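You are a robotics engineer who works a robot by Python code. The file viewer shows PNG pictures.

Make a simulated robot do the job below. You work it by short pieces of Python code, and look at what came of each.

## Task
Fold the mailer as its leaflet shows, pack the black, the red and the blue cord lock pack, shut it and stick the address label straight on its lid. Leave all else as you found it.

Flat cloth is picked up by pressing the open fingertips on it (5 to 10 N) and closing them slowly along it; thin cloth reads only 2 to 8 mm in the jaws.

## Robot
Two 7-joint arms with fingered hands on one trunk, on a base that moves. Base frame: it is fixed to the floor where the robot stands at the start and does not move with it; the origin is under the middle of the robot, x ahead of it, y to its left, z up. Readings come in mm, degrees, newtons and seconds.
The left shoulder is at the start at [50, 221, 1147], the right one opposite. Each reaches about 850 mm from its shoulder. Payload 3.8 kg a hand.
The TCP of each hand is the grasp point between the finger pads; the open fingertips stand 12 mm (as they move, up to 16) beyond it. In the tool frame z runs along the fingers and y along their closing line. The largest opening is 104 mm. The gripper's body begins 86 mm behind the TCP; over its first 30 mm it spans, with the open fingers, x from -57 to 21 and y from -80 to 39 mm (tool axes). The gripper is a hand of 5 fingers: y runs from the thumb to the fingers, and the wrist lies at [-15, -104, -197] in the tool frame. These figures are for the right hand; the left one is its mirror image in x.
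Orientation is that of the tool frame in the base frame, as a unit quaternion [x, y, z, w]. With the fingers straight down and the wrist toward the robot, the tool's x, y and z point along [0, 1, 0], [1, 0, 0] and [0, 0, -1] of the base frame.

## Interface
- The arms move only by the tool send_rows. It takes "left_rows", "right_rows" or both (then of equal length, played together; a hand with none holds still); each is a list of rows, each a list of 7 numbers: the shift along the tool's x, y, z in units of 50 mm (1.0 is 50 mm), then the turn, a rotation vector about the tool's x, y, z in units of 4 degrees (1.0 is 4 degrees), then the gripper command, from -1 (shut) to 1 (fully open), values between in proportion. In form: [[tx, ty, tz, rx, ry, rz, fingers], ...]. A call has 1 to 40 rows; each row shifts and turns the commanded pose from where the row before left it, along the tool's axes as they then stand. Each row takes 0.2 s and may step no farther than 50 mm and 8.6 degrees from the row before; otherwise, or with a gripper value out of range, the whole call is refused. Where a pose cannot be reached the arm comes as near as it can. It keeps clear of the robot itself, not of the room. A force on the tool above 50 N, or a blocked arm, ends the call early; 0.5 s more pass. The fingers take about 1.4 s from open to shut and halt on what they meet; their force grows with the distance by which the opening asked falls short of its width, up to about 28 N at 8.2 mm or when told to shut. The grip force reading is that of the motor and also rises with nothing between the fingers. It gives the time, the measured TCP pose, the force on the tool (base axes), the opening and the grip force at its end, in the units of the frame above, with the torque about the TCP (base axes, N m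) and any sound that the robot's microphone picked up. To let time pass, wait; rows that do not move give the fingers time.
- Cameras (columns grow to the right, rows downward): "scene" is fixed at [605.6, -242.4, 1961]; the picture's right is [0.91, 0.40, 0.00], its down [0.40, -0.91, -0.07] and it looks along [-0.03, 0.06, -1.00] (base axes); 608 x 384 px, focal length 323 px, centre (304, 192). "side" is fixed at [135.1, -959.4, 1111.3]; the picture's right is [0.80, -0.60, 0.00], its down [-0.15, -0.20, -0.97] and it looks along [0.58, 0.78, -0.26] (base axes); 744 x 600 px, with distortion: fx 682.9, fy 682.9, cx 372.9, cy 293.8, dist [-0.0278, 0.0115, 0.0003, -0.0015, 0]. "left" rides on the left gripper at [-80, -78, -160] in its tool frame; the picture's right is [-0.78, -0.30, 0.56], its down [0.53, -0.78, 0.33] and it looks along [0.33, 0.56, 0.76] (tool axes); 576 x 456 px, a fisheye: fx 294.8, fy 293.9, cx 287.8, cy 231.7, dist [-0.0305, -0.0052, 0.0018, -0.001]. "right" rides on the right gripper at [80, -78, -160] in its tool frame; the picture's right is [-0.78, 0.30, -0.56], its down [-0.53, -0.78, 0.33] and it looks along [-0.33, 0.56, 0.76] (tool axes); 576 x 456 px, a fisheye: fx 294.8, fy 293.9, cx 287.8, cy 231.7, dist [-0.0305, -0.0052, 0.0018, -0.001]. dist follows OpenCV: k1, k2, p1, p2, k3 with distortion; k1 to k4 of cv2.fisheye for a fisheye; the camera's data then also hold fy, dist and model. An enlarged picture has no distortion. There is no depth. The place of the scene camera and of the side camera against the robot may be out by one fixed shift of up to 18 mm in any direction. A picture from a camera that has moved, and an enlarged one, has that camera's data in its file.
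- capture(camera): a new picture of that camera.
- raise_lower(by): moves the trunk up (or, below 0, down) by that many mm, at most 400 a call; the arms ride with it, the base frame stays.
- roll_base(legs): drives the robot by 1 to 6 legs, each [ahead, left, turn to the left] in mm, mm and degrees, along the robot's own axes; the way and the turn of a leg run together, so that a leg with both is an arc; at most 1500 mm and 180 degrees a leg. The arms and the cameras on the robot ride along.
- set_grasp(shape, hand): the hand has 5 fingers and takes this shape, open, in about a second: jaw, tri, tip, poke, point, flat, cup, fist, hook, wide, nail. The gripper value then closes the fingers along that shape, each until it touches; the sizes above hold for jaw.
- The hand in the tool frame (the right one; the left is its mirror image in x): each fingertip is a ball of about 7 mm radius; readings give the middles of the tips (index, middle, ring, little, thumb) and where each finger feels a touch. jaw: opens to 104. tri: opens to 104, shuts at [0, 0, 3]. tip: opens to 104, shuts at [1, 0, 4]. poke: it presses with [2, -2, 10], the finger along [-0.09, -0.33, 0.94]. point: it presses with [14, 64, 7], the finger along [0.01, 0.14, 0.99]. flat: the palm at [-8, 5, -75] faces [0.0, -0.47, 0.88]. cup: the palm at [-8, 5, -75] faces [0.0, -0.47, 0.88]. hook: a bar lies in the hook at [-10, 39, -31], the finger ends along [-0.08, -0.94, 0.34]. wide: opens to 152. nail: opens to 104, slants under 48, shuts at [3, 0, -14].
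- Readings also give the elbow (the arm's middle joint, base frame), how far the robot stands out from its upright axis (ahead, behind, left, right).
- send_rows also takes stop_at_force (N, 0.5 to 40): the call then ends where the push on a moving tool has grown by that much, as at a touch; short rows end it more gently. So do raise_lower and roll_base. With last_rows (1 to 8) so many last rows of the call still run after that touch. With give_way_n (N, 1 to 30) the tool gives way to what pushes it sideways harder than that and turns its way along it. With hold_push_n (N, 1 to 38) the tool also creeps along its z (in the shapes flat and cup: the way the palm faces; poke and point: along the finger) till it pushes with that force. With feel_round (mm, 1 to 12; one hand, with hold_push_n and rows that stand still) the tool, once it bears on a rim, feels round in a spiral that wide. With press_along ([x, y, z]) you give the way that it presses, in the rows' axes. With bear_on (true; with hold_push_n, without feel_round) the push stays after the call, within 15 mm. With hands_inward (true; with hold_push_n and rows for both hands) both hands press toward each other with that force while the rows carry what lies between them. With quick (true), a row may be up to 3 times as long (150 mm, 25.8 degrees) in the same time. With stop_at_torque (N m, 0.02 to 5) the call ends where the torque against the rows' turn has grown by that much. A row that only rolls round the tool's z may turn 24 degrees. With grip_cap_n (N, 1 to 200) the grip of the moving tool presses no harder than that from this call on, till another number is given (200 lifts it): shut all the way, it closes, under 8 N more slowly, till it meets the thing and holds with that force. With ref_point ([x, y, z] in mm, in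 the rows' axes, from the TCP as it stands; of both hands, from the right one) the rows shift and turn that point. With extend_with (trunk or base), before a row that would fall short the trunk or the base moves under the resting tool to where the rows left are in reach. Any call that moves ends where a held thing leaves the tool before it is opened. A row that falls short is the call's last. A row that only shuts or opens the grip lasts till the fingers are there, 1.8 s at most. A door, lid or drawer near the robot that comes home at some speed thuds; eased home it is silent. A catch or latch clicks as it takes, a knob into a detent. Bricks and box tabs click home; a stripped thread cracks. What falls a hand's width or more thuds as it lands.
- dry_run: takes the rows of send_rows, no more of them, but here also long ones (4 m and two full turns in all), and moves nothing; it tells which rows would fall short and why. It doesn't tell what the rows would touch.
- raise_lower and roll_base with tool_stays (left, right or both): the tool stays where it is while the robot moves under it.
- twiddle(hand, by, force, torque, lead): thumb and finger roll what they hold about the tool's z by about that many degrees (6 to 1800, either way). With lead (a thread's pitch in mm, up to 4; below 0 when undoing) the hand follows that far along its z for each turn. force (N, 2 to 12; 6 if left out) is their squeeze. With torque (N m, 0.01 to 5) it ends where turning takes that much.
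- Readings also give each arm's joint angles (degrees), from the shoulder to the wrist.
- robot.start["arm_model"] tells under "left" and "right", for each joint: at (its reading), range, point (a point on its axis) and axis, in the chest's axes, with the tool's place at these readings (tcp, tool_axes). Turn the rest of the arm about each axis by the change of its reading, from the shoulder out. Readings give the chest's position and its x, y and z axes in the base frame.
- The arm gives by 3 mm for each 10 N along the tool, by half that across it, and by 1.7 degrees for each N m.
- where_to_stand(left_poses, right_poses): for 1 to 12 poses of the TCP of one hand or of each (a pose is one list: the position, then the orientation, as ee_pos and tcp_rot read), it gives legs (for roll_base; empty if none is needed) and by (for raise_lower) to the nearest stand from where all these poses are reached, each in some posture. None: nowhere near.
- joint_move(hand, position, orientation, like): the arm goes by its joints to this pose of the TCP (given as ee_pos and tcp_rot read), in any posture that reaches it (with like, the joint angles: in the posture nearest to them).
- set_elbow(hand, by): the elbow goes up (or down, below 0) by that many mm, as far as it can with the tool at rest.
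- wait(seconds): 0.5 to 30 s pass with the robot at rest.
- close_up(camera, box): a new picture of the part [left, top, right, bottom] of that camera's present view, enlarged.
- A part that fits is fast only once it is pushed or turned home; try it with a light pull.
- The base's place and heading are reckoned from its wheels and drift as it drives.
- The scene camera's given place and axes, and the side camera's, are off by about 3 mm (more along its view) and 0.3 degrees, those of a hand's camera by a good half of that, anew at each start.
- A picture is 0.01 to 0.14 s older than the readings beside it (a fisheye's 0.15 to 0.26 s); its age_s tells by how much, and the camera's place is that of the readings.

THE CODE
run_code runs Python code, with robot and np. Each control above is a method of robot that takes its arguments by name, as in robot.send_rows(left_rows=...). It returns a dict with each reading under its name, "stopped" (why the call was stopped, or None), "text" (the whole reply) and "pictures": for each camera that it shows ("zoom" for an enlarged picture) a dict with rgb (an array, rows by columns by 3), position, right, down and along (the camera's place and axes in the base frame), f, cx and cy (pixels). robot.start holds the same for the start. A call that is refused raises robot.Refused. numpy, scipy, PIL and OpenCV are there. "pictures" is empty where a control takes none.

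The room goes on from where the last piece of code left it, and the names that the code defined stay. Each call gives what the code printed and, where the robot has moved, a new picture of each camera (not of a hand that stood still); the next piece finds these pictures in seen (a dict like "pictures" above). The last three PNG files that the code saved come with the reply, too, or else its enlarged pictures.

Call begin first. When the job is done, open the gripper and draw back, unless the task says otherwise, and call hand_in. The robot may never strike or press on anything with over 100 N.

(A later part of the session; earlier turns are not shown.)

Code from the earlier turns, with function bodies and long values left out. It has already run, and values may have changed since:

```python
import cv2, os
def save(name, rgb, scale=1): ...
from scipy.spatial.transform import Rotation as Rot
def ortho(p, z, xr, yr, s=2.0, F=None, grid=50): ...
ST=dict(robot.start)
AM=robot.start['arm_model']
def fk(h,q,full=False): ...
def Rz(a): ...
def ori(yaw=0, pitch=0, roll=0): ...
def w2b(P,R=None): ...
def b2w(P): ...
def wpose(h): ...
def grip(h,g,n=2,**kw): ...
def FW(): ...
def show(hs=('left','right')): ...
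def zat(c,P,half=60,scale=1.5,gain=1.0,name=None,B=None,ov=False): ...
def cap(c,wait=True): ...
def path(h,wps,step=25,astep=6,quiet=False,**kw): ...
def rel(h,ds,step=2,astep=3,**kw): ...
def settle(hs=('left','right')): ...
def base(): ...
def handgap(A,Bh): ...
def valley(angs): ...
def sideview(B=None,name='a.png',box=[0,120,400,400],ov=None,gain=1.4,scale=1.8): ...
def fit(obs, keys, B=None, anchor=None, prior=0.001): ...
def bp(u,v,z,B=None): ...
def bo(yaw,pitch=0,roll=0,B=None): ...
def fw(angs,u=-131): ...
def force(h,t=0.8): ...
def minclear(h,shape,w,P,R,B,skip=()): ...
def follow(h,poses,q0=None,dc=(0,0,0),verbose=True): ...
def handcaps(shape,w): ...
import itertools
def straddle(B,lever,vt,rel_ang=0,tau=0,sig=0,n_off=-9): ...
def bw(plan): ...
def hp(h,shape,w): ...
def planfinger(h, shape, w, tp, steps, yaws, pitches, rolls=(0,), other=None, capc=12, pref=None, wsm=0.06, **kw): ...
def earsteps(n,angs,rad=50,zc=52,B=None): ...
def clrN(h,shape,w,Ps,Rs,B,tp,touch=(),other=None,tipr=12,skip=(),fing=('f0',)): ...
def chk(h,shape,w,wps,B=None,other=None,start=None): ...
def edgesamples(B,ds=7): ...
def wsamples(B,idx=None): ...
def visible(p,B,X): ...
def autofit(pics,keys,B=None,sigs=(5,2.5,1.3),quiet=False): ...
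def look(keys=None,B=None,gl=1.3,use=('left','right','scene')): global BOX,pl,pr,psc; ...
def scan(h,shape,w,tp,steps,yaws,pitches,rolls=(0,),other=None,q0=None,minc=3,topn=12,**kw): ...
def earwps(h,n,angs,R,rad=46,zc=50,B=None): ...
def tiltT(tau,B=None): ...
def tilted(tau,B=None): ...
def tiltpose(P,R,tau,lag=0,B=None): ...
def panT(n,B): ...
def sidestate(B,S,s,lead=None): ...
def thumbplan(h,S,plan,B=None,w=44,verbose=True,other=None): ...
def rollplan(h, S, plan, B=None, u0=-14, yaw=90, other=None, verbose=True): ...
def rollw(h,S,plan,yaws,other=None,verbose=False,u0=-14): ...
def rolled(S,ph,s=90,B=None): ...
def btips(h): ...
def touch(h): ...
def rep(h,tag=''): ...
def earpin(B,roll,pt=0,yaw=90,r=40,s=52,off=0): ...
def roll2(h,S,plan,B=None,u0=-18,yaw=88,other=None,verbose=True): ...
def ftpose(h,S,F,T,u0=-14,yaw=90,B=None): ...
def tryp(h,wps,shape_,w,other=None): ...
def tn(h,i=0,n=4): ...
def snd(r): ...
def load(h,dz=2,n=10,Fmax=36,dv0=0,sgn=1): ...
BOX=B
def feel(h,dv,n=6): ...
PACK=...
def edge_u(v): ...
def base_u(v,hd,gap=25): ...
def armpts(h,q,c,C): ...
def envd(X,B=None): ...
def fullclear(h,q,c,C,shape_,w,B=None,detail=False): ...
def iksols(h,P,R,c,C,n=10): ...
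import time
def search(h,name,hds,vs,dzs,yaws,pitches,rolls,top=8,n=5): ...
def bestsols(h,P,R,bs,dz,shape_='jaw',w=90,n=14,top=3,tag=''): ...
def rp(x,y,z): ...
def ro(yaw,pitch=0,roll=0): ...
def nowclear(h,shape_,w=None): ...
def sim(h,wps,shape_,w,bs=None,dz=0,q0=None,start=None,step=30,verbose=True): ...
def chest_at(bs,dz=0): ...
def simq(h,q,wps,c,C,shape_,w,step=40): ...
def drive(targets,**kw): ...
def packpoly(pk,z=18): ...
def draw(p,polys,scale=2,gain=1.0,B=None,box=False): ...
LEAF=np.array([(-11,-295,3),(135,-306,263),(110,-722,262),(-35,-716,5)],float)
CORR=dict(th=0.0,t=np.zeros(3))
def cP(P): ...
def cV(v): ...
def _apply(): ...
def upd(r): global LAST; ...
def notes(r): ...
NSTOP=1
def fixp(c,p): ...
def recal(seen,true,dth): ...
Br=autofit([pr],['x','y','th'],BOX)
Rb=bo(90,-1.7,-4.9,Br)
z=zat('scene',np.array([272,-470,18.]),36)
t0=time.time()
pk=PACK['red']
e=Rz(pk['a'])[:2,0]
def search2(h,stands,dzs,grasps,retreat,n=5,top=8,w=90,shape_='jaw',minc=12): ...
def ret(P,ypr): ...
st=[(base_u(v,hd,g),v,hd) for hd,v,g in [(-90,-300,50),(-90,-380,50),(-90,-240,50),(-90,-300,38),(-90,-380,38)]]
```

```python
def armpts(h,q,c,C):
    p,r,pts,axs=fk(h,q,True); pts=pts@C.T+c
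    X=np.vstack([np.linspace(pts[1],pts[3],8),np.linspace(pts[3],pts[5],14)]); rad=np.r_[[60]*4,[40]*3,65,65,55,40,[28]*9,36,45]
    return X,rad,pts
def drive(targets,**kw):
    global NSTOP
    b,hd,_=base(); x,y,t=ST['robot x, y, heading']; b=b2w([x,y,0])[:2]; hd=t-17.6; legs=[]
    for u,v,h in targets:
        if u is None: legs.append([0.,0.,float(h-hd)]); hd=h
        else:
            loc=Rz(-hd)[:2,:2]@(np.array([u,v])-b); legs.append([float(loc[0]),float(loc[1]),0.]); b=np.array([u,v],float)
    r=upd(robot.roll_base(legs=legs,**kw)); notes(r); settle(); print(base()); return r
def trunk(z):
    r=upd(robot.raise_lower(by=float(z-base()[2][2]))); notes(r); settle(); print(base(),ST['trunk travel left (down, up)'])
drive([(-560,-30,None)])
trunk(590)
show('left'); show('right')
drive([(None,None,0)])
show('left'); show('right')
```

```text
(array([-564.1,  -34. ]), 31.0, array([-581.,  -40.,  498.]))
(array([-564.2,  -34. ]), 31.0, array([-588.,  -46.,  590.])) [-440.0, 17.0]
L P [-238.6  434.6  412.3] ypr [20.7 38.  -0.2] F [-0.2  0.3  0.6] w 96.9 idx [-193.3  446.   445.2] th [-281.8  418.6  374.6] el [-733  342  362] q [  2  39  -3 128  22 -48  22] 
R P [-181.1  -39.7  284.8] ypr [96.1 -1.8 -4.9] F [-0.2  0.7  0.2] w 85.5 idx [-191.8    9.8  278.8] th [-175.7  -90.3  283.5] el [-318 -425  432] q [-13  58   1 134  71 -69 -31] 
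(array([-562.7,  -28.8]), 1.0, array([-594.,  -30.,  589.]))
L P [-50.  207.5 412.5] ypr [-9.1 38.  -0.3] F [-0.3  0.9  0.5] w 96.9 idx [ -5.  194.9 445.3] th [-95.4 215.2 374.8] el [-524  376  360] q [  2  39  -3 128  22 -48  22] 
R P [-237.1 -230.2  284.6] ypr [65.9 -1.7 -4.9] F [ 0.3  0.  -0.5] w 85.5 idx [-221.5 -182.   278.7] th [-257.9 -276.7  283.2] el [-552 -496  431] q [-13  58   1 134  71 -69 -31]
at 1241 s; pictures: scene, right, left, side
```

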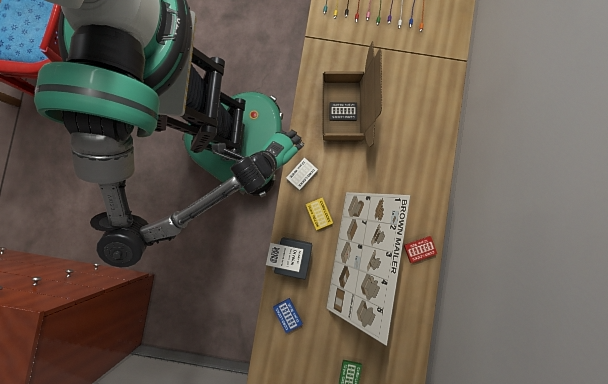

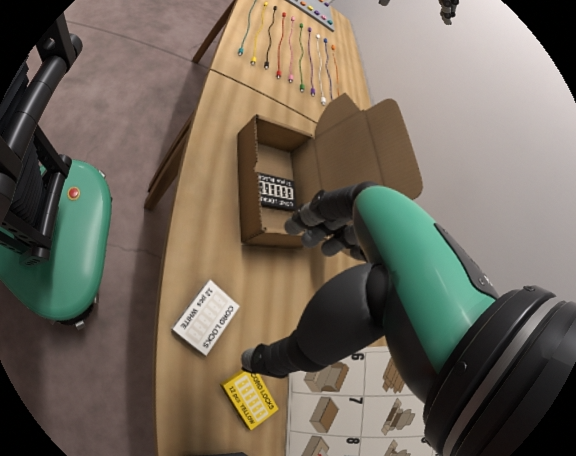

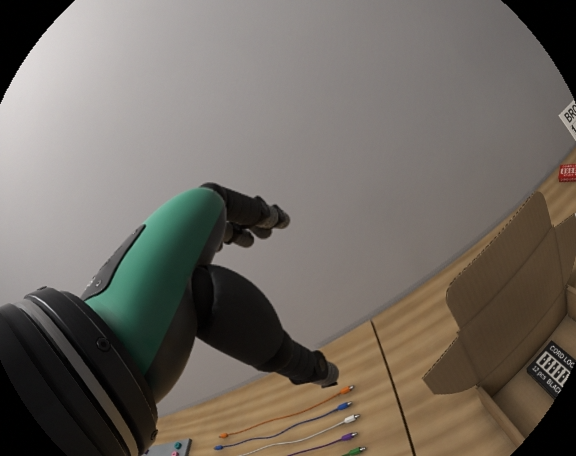

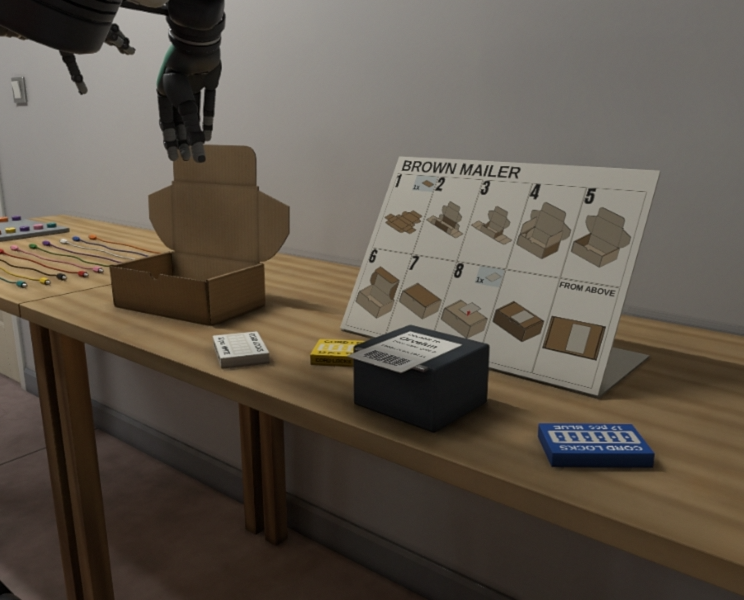

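```python
bsA=(-445,-320,-90)
Pg=np.r_[pk['c']-e*10,14]; 
c,C=chest_at(bsA,-45)
sols=iksols('left',Pg,ori(-70,-2,0),c,C,25); rows=[]
for q in sols:
    worst,mg,em,jump,qe=simq('left',q,[(Pg+[0,0,30],ori(-70,-2,0)),(Pg+[10,15,60],ori(-85,5,0)),(Pg+[10,30,200],ori(-88,10,0)),(Pg+[0,40,310],ori(-88,25,0))],c,C,'jaw',84)
    rows.append((worst,mg,em,q.round().astype(int),qe.round().astype(int),armpts('left',q,c,C)[2][3].round()))
for r in sorted(rows,key=lambda r:-r[0][0])[:14]: print(*r)
q=sim('left',[(rp(480,480,390),ro(0,30)),(rp(300,660,380),ro(2,25)),(rp(115,708,369),ro(2,25))],'jaw',96)
```

```text
(25.6, 'wall:wristA') 5 0.2 [  50   83 -139   57   71   33   52] [  55  133 -109   82   26   56   63] [  63. -358.  490.]
(25.6, 'wall:wristA') 23 0.0 [   4   85  -84   57 -121  -28 -124] [   5  124 -103   82 -108  -78 -138] [  64. -336.  488.]
(25.6, 'wall:wristA') 24 0.0 [ -1  85 -78  57  58  28  56] [  -1  123 -102   82   76   81   42] [  64. -334.  488.]
(25.6, 'wall:wristA') 24 0.0 [ -1  85 -79  57  58  28  56] [  -1  123 -102   82   76   80   42] [  64. -334.  488.]
(25.6, 'wall:wristA') 5 0.2 [  50   83 -139   57   71   33   52] [  55  133 -109   82   26   56   63] [  63. -358.  490.]
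(25.6, 'wall:wristA') 5 0.2 [  50   83 -139   57   71   33   52] [  55  133 -109   82   26   56   63] [  63. -358.  490.]
(25.6, 'wall:wristA') 3 0.2 [-41  81 -29  57  39  24  64] [-48 121 -88  82 104 102  42] [  62. -310.  481.]
(25.6, 'wall:wristA') 5 0.2 [  50   83 -139   57 -109  -33 -128] [  55  133 -109   82 -154  -56 -117] [  63. -358.  490.]
(-6.5, 'leaflet:fore') 3 0.1 [-40  49  30  57 106 -34 -57] [-63  35  83  82 124 -68 -71] [   5. -231.  389.]
(-10.4, 'leaflet:fore') 4 0.0 [-38  47  33  57 101 -36 -56] [-62  35  83  82 123 -68 -70] [  -0. -231.  381.]
(-16.3, 'leaflet:fore') 8 0.0 [-35  44  37  57  94 -39 -55] [-58  34  85  82 118 -71 -69] [ -10. -233.  368.]
(-18.8, 'leaflet:fore') 3 0.0 [ 44  36 131  57 155  71  72] [111  58  99  82 118 112  45] [ -34. -468.  368.]
(-24.2, 'leaflet:fore') 15 0.0 [-31  39  43  57  84 -44 -55] [-51  34  87  82 112 -75 -66] [ -23. -238.  351.]
(-25.0, 'leaflet:fore') 16 0.0 [-30  39  44  57  83 -45 -55] [-50  34  87  82 111 -76 -66] [ -24. -240.  348.]
[-91. 460. 390.] (192.6, 'box:t') err 0.0 mg 16 [-14  46  32 111  59 -47  -7] el [-584.  412.  396.]
[-274.  636.  380.] (370.5, 'box:f0') err 0.0 mg 33 [-17  37  69  94  79 -75 -45] el [-616.  390.  380.]
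[-460.  681.  369.] (557.0, 'box:f0') err 0.0 mg 26 [-32  34  93  82  93 -89 -63] el [-682.  378.  399.]
at 1241 s; pictures: none, as the robot has not moved
```

```python
def jmove(h,P,R,like=None):
    Pb,Rb_=w2b(P,R); D=Rz(-CORR['th']); Pb=D@(Pb-CORR['t']); Rb_=D@Rb_
    kw=dict(hand=h,position=[float(x) for x in Pb],orientation=[float(x) for x in Rot.from_matrix(Rb_).as_quat()])
    if like is not None: kw['like']=[float(x) for x in like]
    r=upd(robot.joint_move(**kw)); notes(r); settle((h,)); show(h); return r
path('left',[(rp(430,480,400),ro(0,32))],step=30)
try: jmove('left',rp(130,705,385),ro(2,28),[-1,123,-102,82,76,80,42])
except robot.Refused as ex: print('refused',ex)
```

```text
L P [-142.7  460.3  398. ] ypr [ 1.  32.  -0.2] F [0.2 1.1 0.2] w 96.9 idx [-93.1 455.8 425.9] th [-192.4  459.8  365.2] el [-649  418  430] q [-36  48  46 119  67 -38  -6] 
L P [-446.   679.4  384.5] ypr [ 2.8 28.  -0.2] F [-0.4  0.4  0. ] w 96.9 idx [-394.4  676.6  408.8] th [-497.8  677.3  355.3] el [-576  447  732] q [   3  125 -102   83   74   79   42]
at 1252 s; pictures: scene, left, side
```

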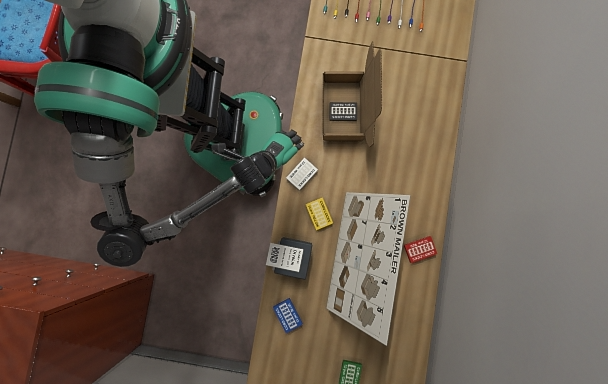

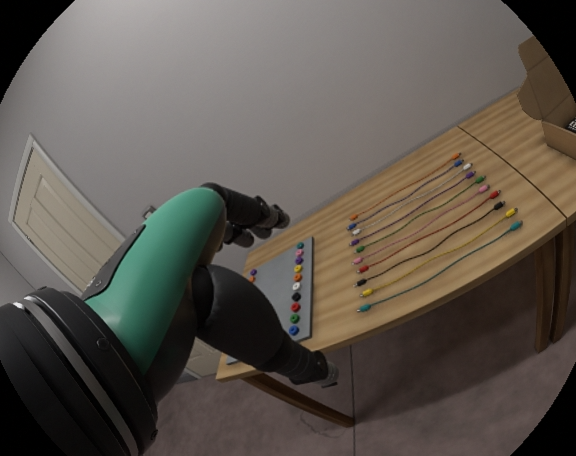

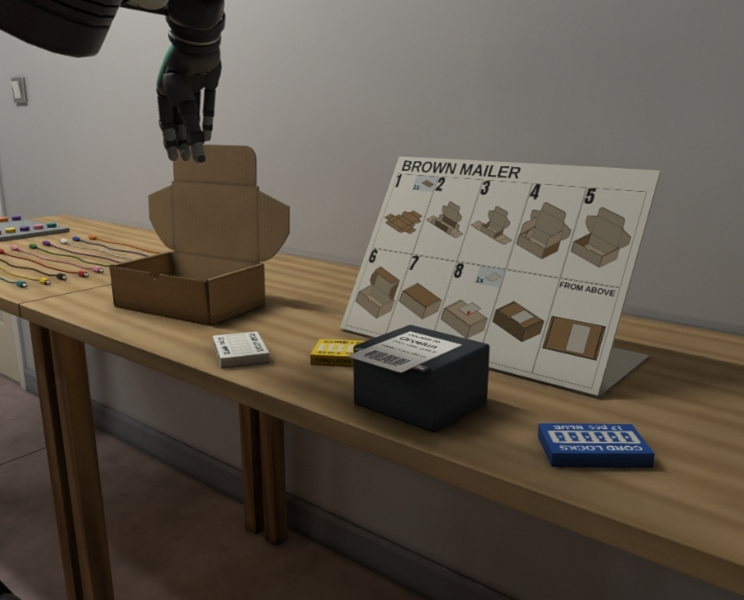

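```python
drive([(-555,-320,None),(None,None,-90)])
show('left')
pl=cap('left'); save('a.png',draw(pl,[packpoly(PACK['blue']),packpoly(PACK['red']),LEAF],box=True,gain=1.4))
```

```text
(array([-556. , -314.7]), -88.7, array([-556., -288.,  590.]))
L P [ 153.8 -429.7  385.4] ypr [-86.5  28.1  -0. ] F [-1.   0.1  0.2] w 96.9 idx [ 151.4 -481.3  409.8] th [ 151.1 -378.   356.1] el [ -78 -301  731] q [   3  125 -102   83   74   79   42]
at 1262 s; pictures: scene, right, left, side, a.png
```

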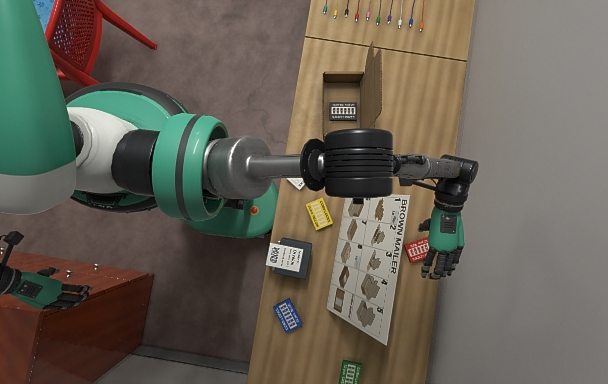

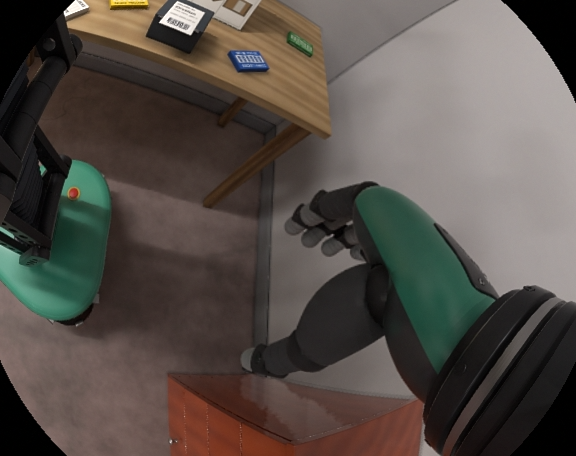

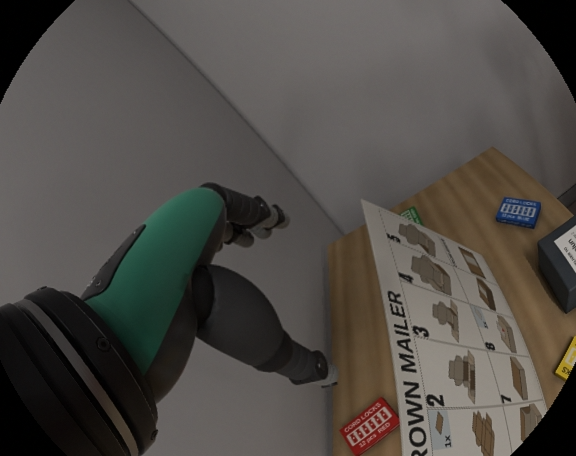

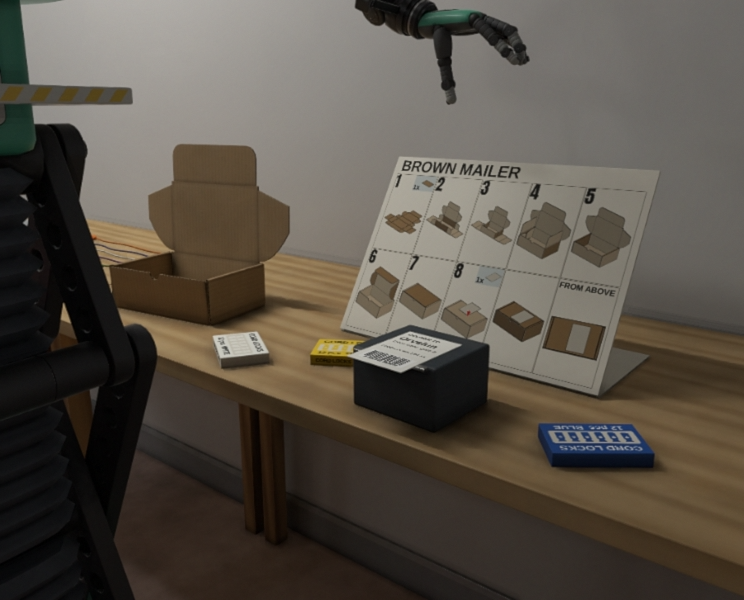

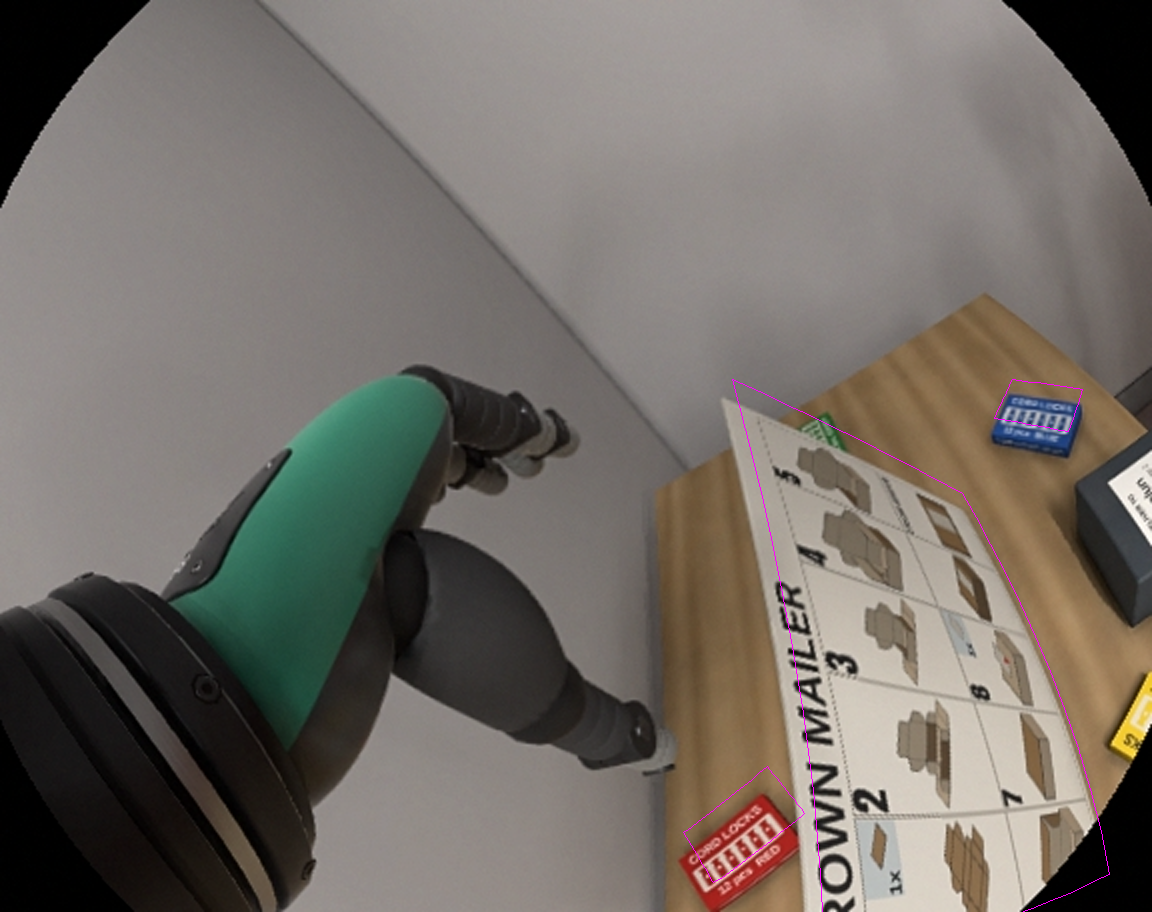

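```python
def findpack(c,name,guess=None,half=45,z=17.5,show_=None):
    pk=PACK[name]; g=pk['c'] if guess is None else np.array(guess)
    zz=zat(c,np.r_[g,z],half); s=3.0; xr=(g[0]-110,g[0]+110); yr=(g[1]-110,g[1]+110)
    im=ortho(zz,z,xr,yr,s,F=FW(),grid=0).astype(float)
    if show_: save(show_,ortho(zz,z,xr,yr,s,F=FW()))
    # the light window printed on the top face, inside the coloured face
    mx=im.max(-1); mn=im.min(-1); sat=(mx-mn)/(mx+1)
    if name=='red': col=(im[...,0]>1.9*im[...,1])&(im[...,0]>40)
    elif name=='blue': col=(im[...,2]>1.4*im[...,0])&(im[...,2]>30)
    else: col=mx<45
    n,lab,st,_=cv2.connectedComponentsWithStats(cv2.morphologyEx(col.astype(np.uint8),cv2.MORPH_CLOSE,np.ones((5,5),np.uint8)))
    k=1+np.argmax(st[1:,4]); hull=cv2.convexHull(np.argwhere(lab==k)[:,::-1].astype(np.int32)); M=np.zeros(col.shape,np.uint8); cv2.fillConvexPoly(M,hull,1)
    M=cv2.erode(M,np.ones((5,5),np.uint8)); thr=0.5*(np.percentile(mn[M>0],92)+np.percentile(mn[M>0],20))
    n,lab,st,_=cv2.connectedComponentsWithStats(((mn>thr)&(M>0)).astype(np.uint8)); k=1+np.argmax(st[1:,4])
    (cx,cy),(w,h),a=cv2.minAreaRect(np.argwhere(lab==k)[:,::-1].astype(np.float32))
    if w<h: w,h,a=h,w,a+90
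    d=np.array([-np.sin(np.radians(a)),-np.cos(np.radians(a))]); ang=np.degrees(np.arctan2(d[1],d[0])); ang=(ang-pk['a']+90)%180-90+pk['a']
    out=np.array([xr[1]-cy/s,yr[1]-cx/s]); print(c,name,out.round(1),round(ang,1),'win',round(w/s,1),round(h/s,1)); return out,ang
WIN={n:findpack('scene',n,half=40) for n in('red','blue')}
r_,ar=findpack('left','red',[275,-445],70,show_='a.png'); b_,ab=findpack('left','blue',[-165,-735],50,show_='b.png')
d1=WIN['red'][0]-WIN['blue'][0]; d2=r_-b_; print(np.degrees(np.arctan2(d1[1],d1[0])-np.arctan2(d2[1],d2[0])),np.linalg.norm(d1),np.linalg.norm(d2))
```

```text
scene red [ 264.9 -471.7] 25.1 win 74.5 26.8
scene blue [-171.7 -749.2] -55.8 win 87.9 26.7
left red [ 277.9 -442.4] 26.6 win 87.4 26.2
left blue [-155. -732.] -54.4 win 87.3 26.6
-1.342428594290428 517.3369355343353 520.8059353090829
at 1269 s; pictures: scene, side, a.png, b.png
```

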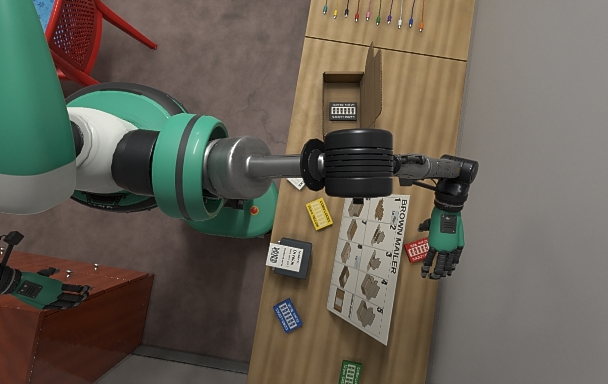

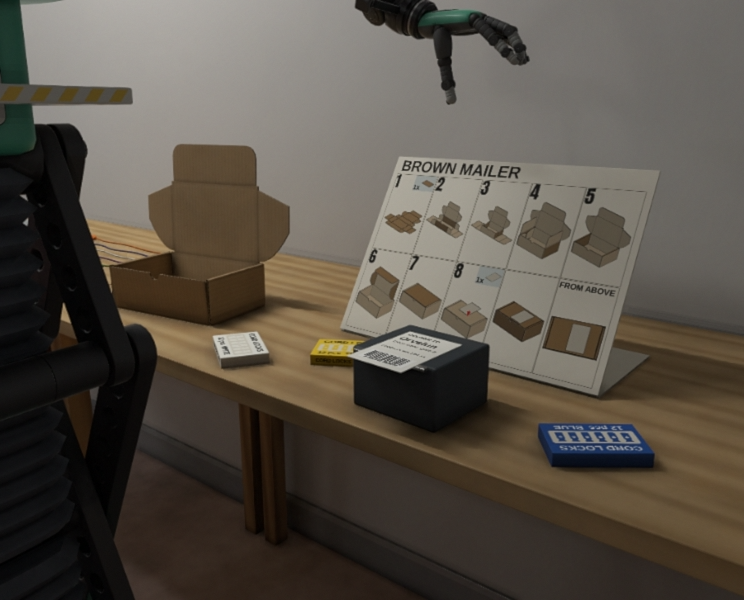

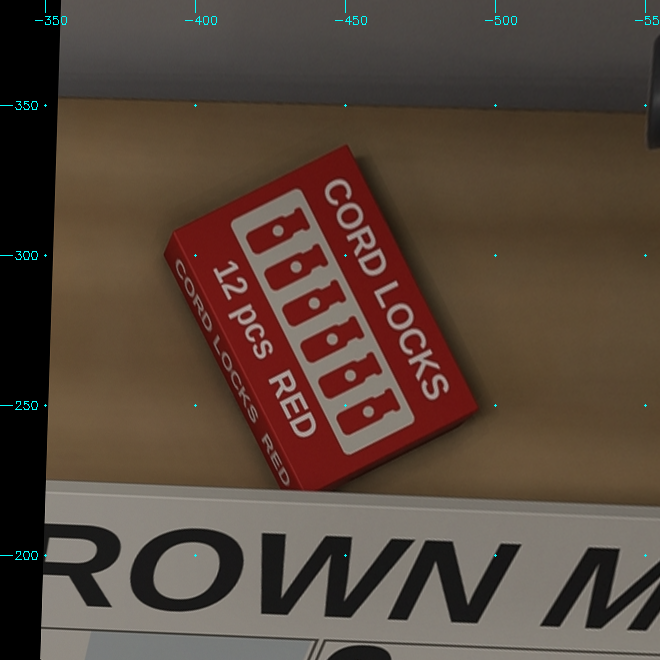

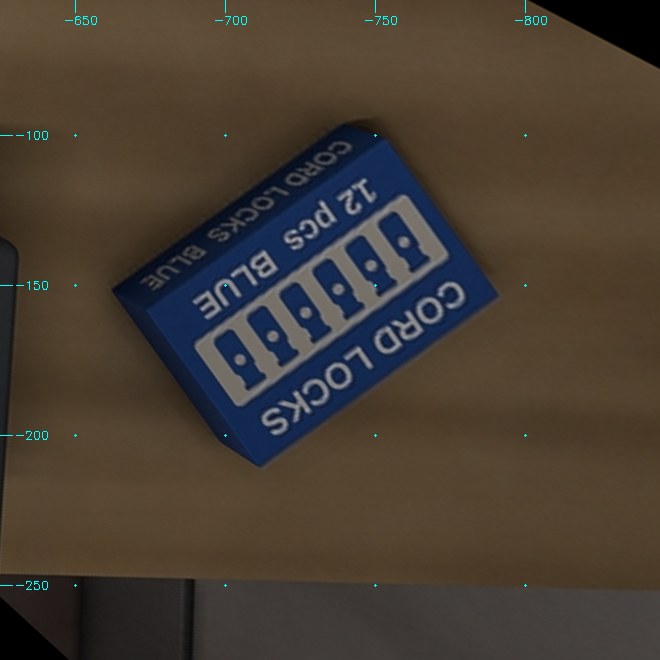

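```python
recal([277.9,-442.4],[271.2,-469.0],-1.45)
drive([(-448,-322,None)])
show('left'); print(nowclear('left','jaw'))
r_,ar=findpack('left','red',None,70,show_='a.png')
```

```text
corr {'th': -0.44999999999999996, 't': array([ 2.85, -6.  ,  0.  ])} (array([-559.2, -320.2]), -90.2, array([-559., -293.,  590.]))
(array([-451.1, -321.6]), -90.2, array([-449., -294.,  589.]))
L P [ 257.1 -457.1  385. ] ypr [-88.4  28.1  -0.1] F [0.3 0.3 0.9] w 96.9 idx [ 253.1 -508.6  409.3] th [ 256.1 -405.2  355.8] el [  31 -321  732] q [   3  125 -102   83   74   79   42] 
(44.6, 'wall:wristA')
left red [ 272.6 -470. ] 24.8 win 87.5 26.4
at 1276 s; pictures: scene, right, left, side, a.png
```

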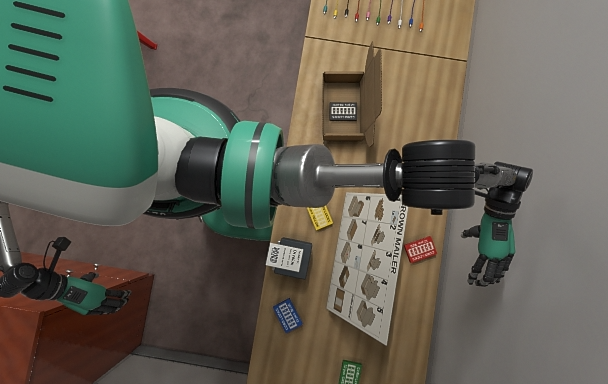

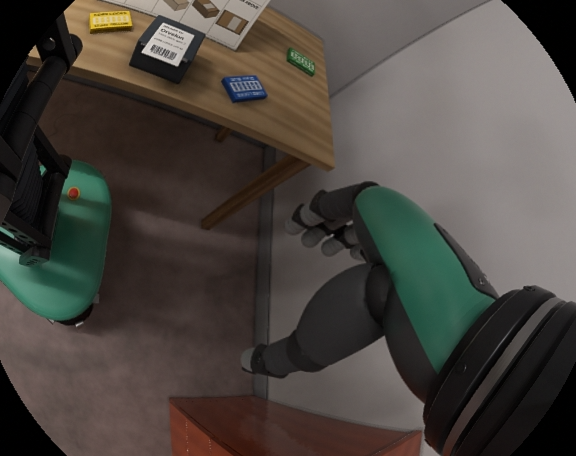

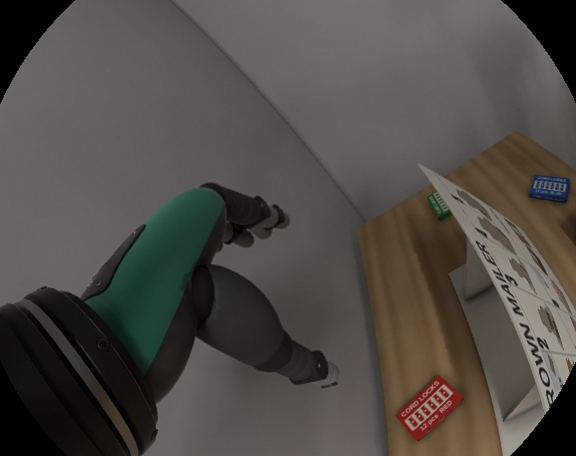

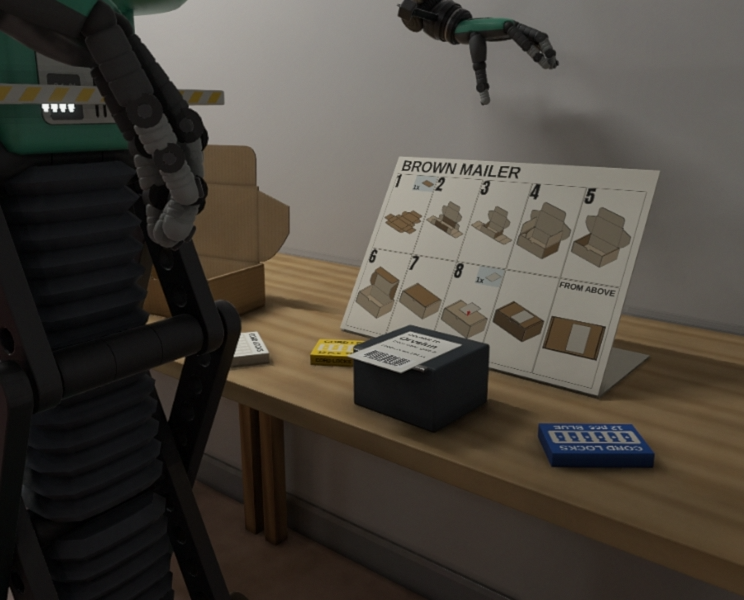

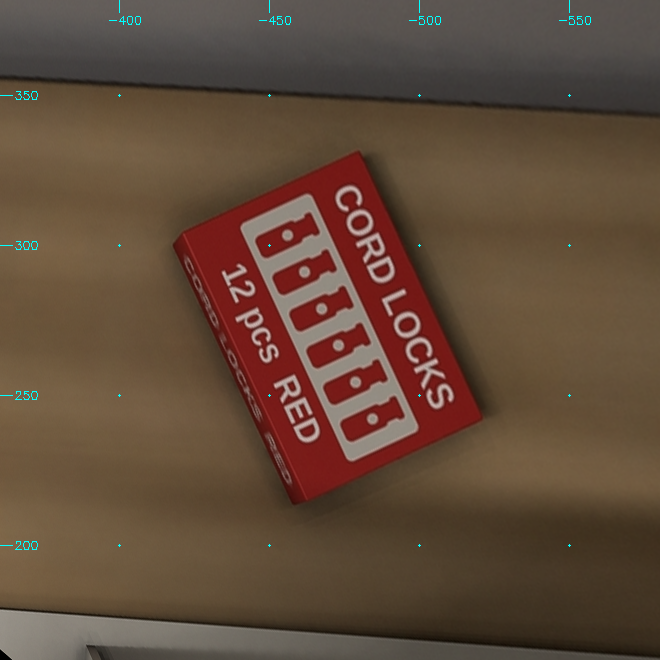

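```python
trunk(548)
Pg=np.r_[np.array([272.3,-470.5])-e*10,14]; Rg=ori(-68,-2,0)
wp=[(Pg+[5,30,260],ori(-88,18,0),84/52-1),(Pg+[10,30,190],ori(-88,10,0)),(Pg+[10,22,120],ori(-87,7,0)),(Pg+[10,15,60],ori(-85,5,0))]
sim('left',wp+[(Pg+[0,0,28],Rg),(Pg,Rg)],'jaw',84)
for w_ in wp:
    path('left',[w_],step=12,astep=4); cl=nowclear('left','jaw'); print(cl)
    if cl[0]<15: break
r_,ar=findpack('left','red',None,120,show_='a.png')
```

```text
(array([-451.1, -321.6]), -90.2, array([-448., -298.,  548.])) [-399.0, 58.0]
[ 268. -445.  274.] (31.9, 'wall:wristA') err 0.0 mg 22 [  12  119 -103   77   63   67   45] el [  43. -311.  659.]
[ 273. -445.  204.] (25.0, 'wall:wristA') err 0.0 mg 31 [  0 110 -95  71  65  62  45] el [  57. -339.  618.]
[ 273. -453.  134.] (25.4, 'wall:wristA') err 0.0 mg 41 [ -7  99 -87  63  65  56  45] el [  65. -344.  565.]
[ 273. -460.   74.] (27.3, 'wall:wristA') err 0.0 mg 51 [-10  89 -80  53  61  50  48] el [  64. -339.  512.]
[ 263. -475.   42.] (30.7, 'leaflet:cam') err 0.0 mg 56 [ -7  90 -75  63  64  28  54] el [  65. -344.  519.]
[ 263. -475.   14.] (32.0, 'leaflet:fore') err 0.0 mg 54 [ -7  84 -74  56  59  28  56] el [  60. -341.  487.]
L P [ 269.3 -445.5  275.8] ypr [-88.   17.9  -0.1] F [ 0.  -0.3 -0.3] w 88.5 idx [ 266.1 -494.7  286.5] th [ 267.9 -400.5  257.1] el [  42 -294  659] q [  20  120 -106   77   57   64   47] 
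(32.0, 'wall:wristA')
L P [ 273.1 -445.3  203.9] ypr [-87.7  10.1  -0.3] F [ 1.3 -0.8 -0.7] w 89.7 idx [ 269.1 -492.6  206.5] th [ 271.2 -396.9  191.7] el [  55 -312  620] q [  18  111 -104   72   55   56   48] 
(25.2, 'wall:wristA')
L P [ 273.8 -453.3  136. ] ypr [-87.1   6.7  -0.1] F [-0.1 -0.8  0.2] w 89.7 idx [ 270.3 -500.7  135.8] th [ 271.3 -404.3  126.7] el [  68 -325  564] q [  18  100 -106   63   57   53   48] 
(25.7, 'wall:wristA')
L P [ 272.9 -458.2   75.6] ypr [-85.    5.   -0.1] F [-0.3 -0.3  0.1] w 89.7 idx [ 271.2 -505.7   74. ] th [ 268.7 -409.    67.8] el [  65 -341  511] q [  17   89 -108   53   62   51   48] 
(28.1, 'wall:wristA')
left red [ 271.8 -470.7] 24.8 win 86.9 26.2
at 1287 s; pictures: scene, right, left, side, a.png
```

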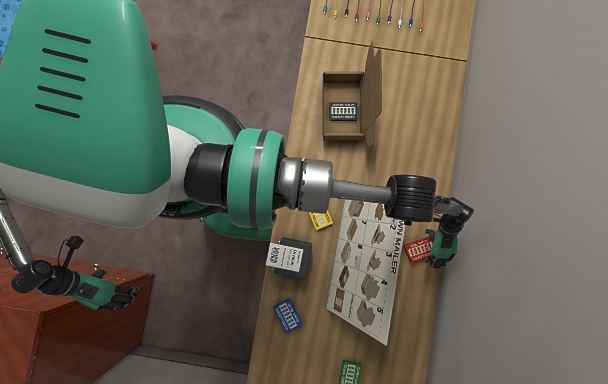

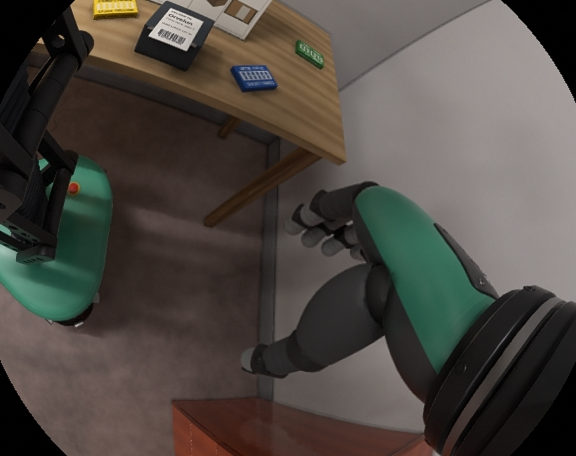

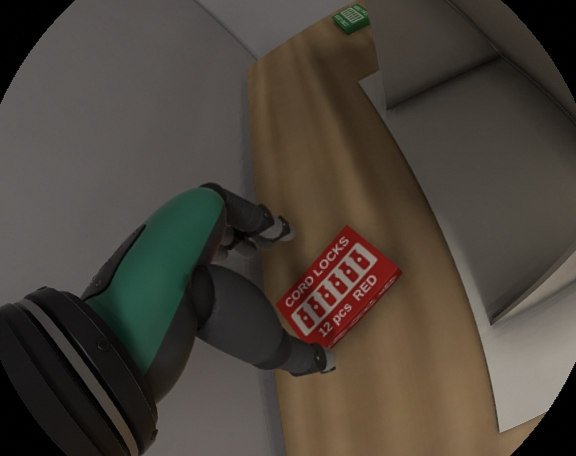

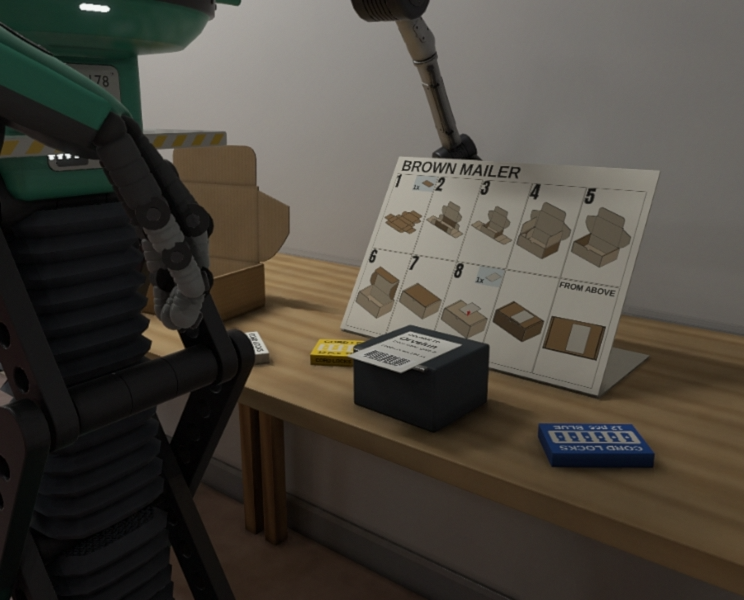

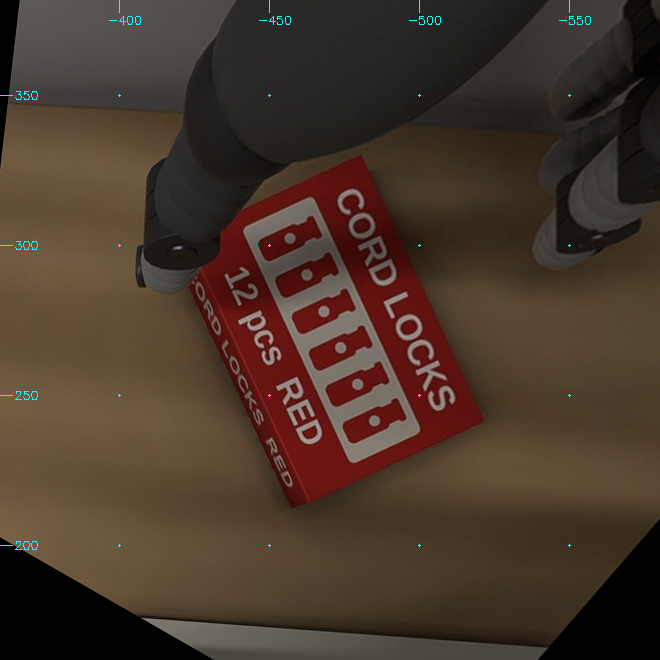

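```python
path('left',[(Pg+[0,0,28],Rg)],step=8,astep=3); print(nowclear('left','jaw'))
r_,ar=findpack('left','red',None,130,show_='a.png')
```

```text
L P [ 264.1 -475.1   42.1] ypr [-67.9  -1.8   0.2] F [-0.2 -1.1 -0.6] w 89.7 idx [ 276.1 -520.5   34.9] th [ 245.4 -428.7   40.1] el [  64 -341  521] q [  20   90 -103   63   65   28   53] 
(30.8, 'leaflet:cam')
left red [ 246.3 -481. ] 24.9 win 35.0 26.2
at 1290 s; pictures: scene, left, side, a.png
```

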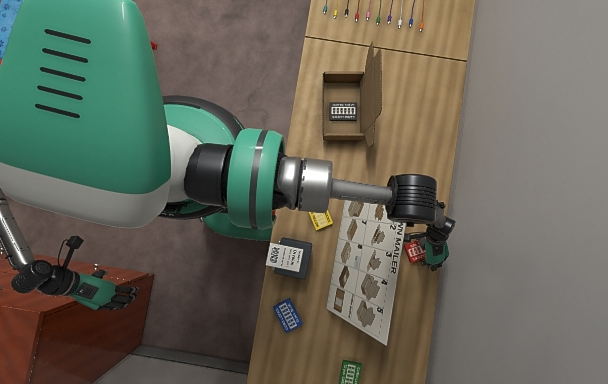

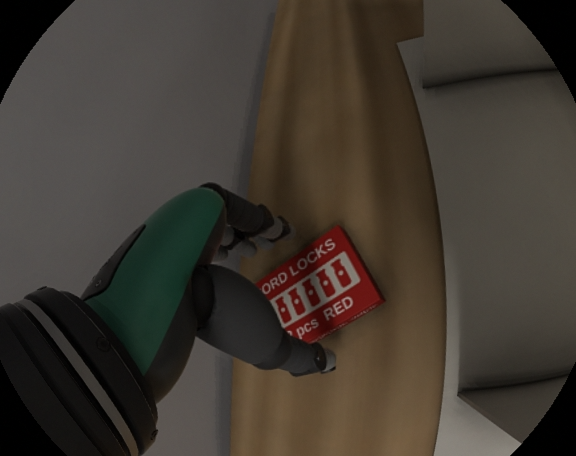

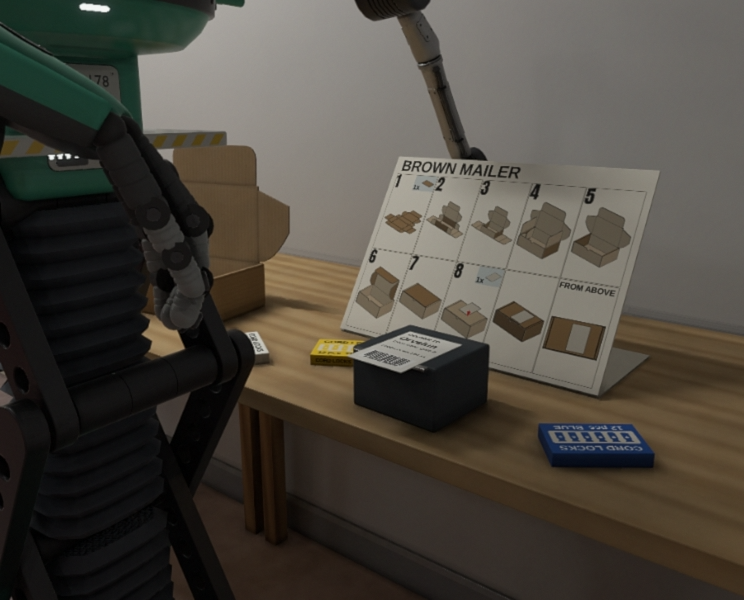

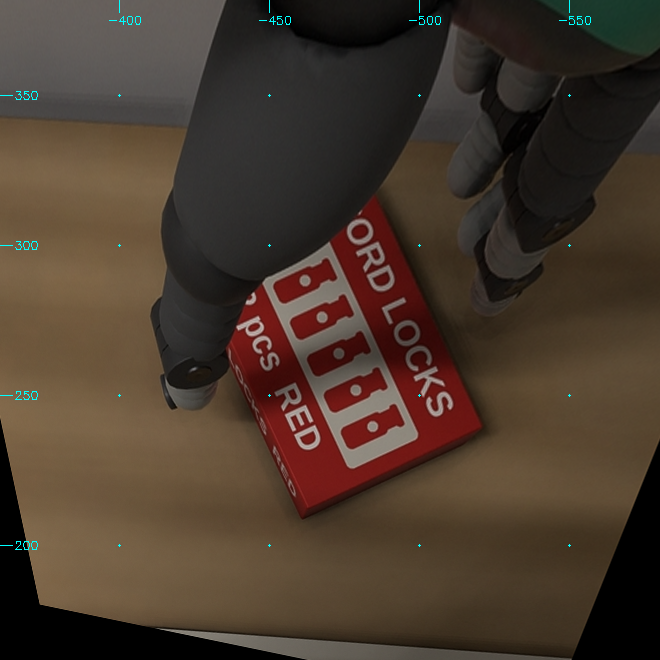

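```python
Rg=ori(-66,-2,0)
r=path('left',[(Pg+[-1,0,8],Rg),(Pg+[-1,0,-3],Rg)],step=4,stop_at_force=3); print(nowclear('left','jaw'))
P=wpose('left')[0]
path('left',[(np.r_[Pg[:2]+[-1,0],(P[2]+2.5) if r['stopped'] else 13.5],Rg)],step=2)
grip('left',-1,n=4,grip_cap_n=10); show('left'); GRASP=wpose('left')
rel('left',[[0,0,28]],step=6)
z=zat('left',np.array([270,-470,46.]),130,1.0,1.4,'b.png')
```

```text
> stopped in row 9 (left hand): the force on the tool changed by as much as was asked
L P [ 261.2 -474.6   12.1] ypr [-65.9  -2.    0. ] F [0.  0.4 0.1] w 84.6 idx [ 276.4 -521.9    7.4] th [ 240.8 -428.9   10.3] el [  60 -352  494] q [  19   84 -103   57   69   28   52] {'touch': [None, [6.9, 49.9, 11.4], None, None, None]}
(29.9, 'leaflet:fore')
L P [ 263.7 -474.7   15.4] ypr [-65.9  -2.    0.2] F [-0.   0.2 -0.6] w 86.9 idx [ 278.6 -522.     9.8] th [ 243.3 -429.    13.7] el [  60 -352  490] q [  19   85 -103   57   68   28   53] 
L P [ 263.4 -474.5   15.3] ypr [-65.9  -2.2   0.1] F [-0.2  0.3 -0.1] w 60.3 idx [ 273.6 -509.9    9.9] th [ 246.6 -437.9   14. ] el [  60 -352  490] q [  19   85 -103   57   68   28   53] {'touch': [[-5.8, 30.6, 3.9], [10.4, 30.7, 4.0], [28.2, 30.5, 0.9], None, [0.2, -34.9, 3.3]]}
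L P [ 262.2 -475.1   42. ] ypr [-65.9  -2.1   0.1] F [ 0.2 -0.3  0.2] w 60.0 idx [ 272.4 -510.6   36.7] th [ 245.3 -438.5   40.6] el [  64 -340  520] q [  20   91 -102   64   66   26   53] {'touch': [[-6.0, 32.0, 3.9], [11.3, 30.4, 3.8], [27.4, 30.6, 1.3], None, [-0.5, -35.3, 1.9]]}
at 1297 s; pictures: scene, left, side, b.png
```

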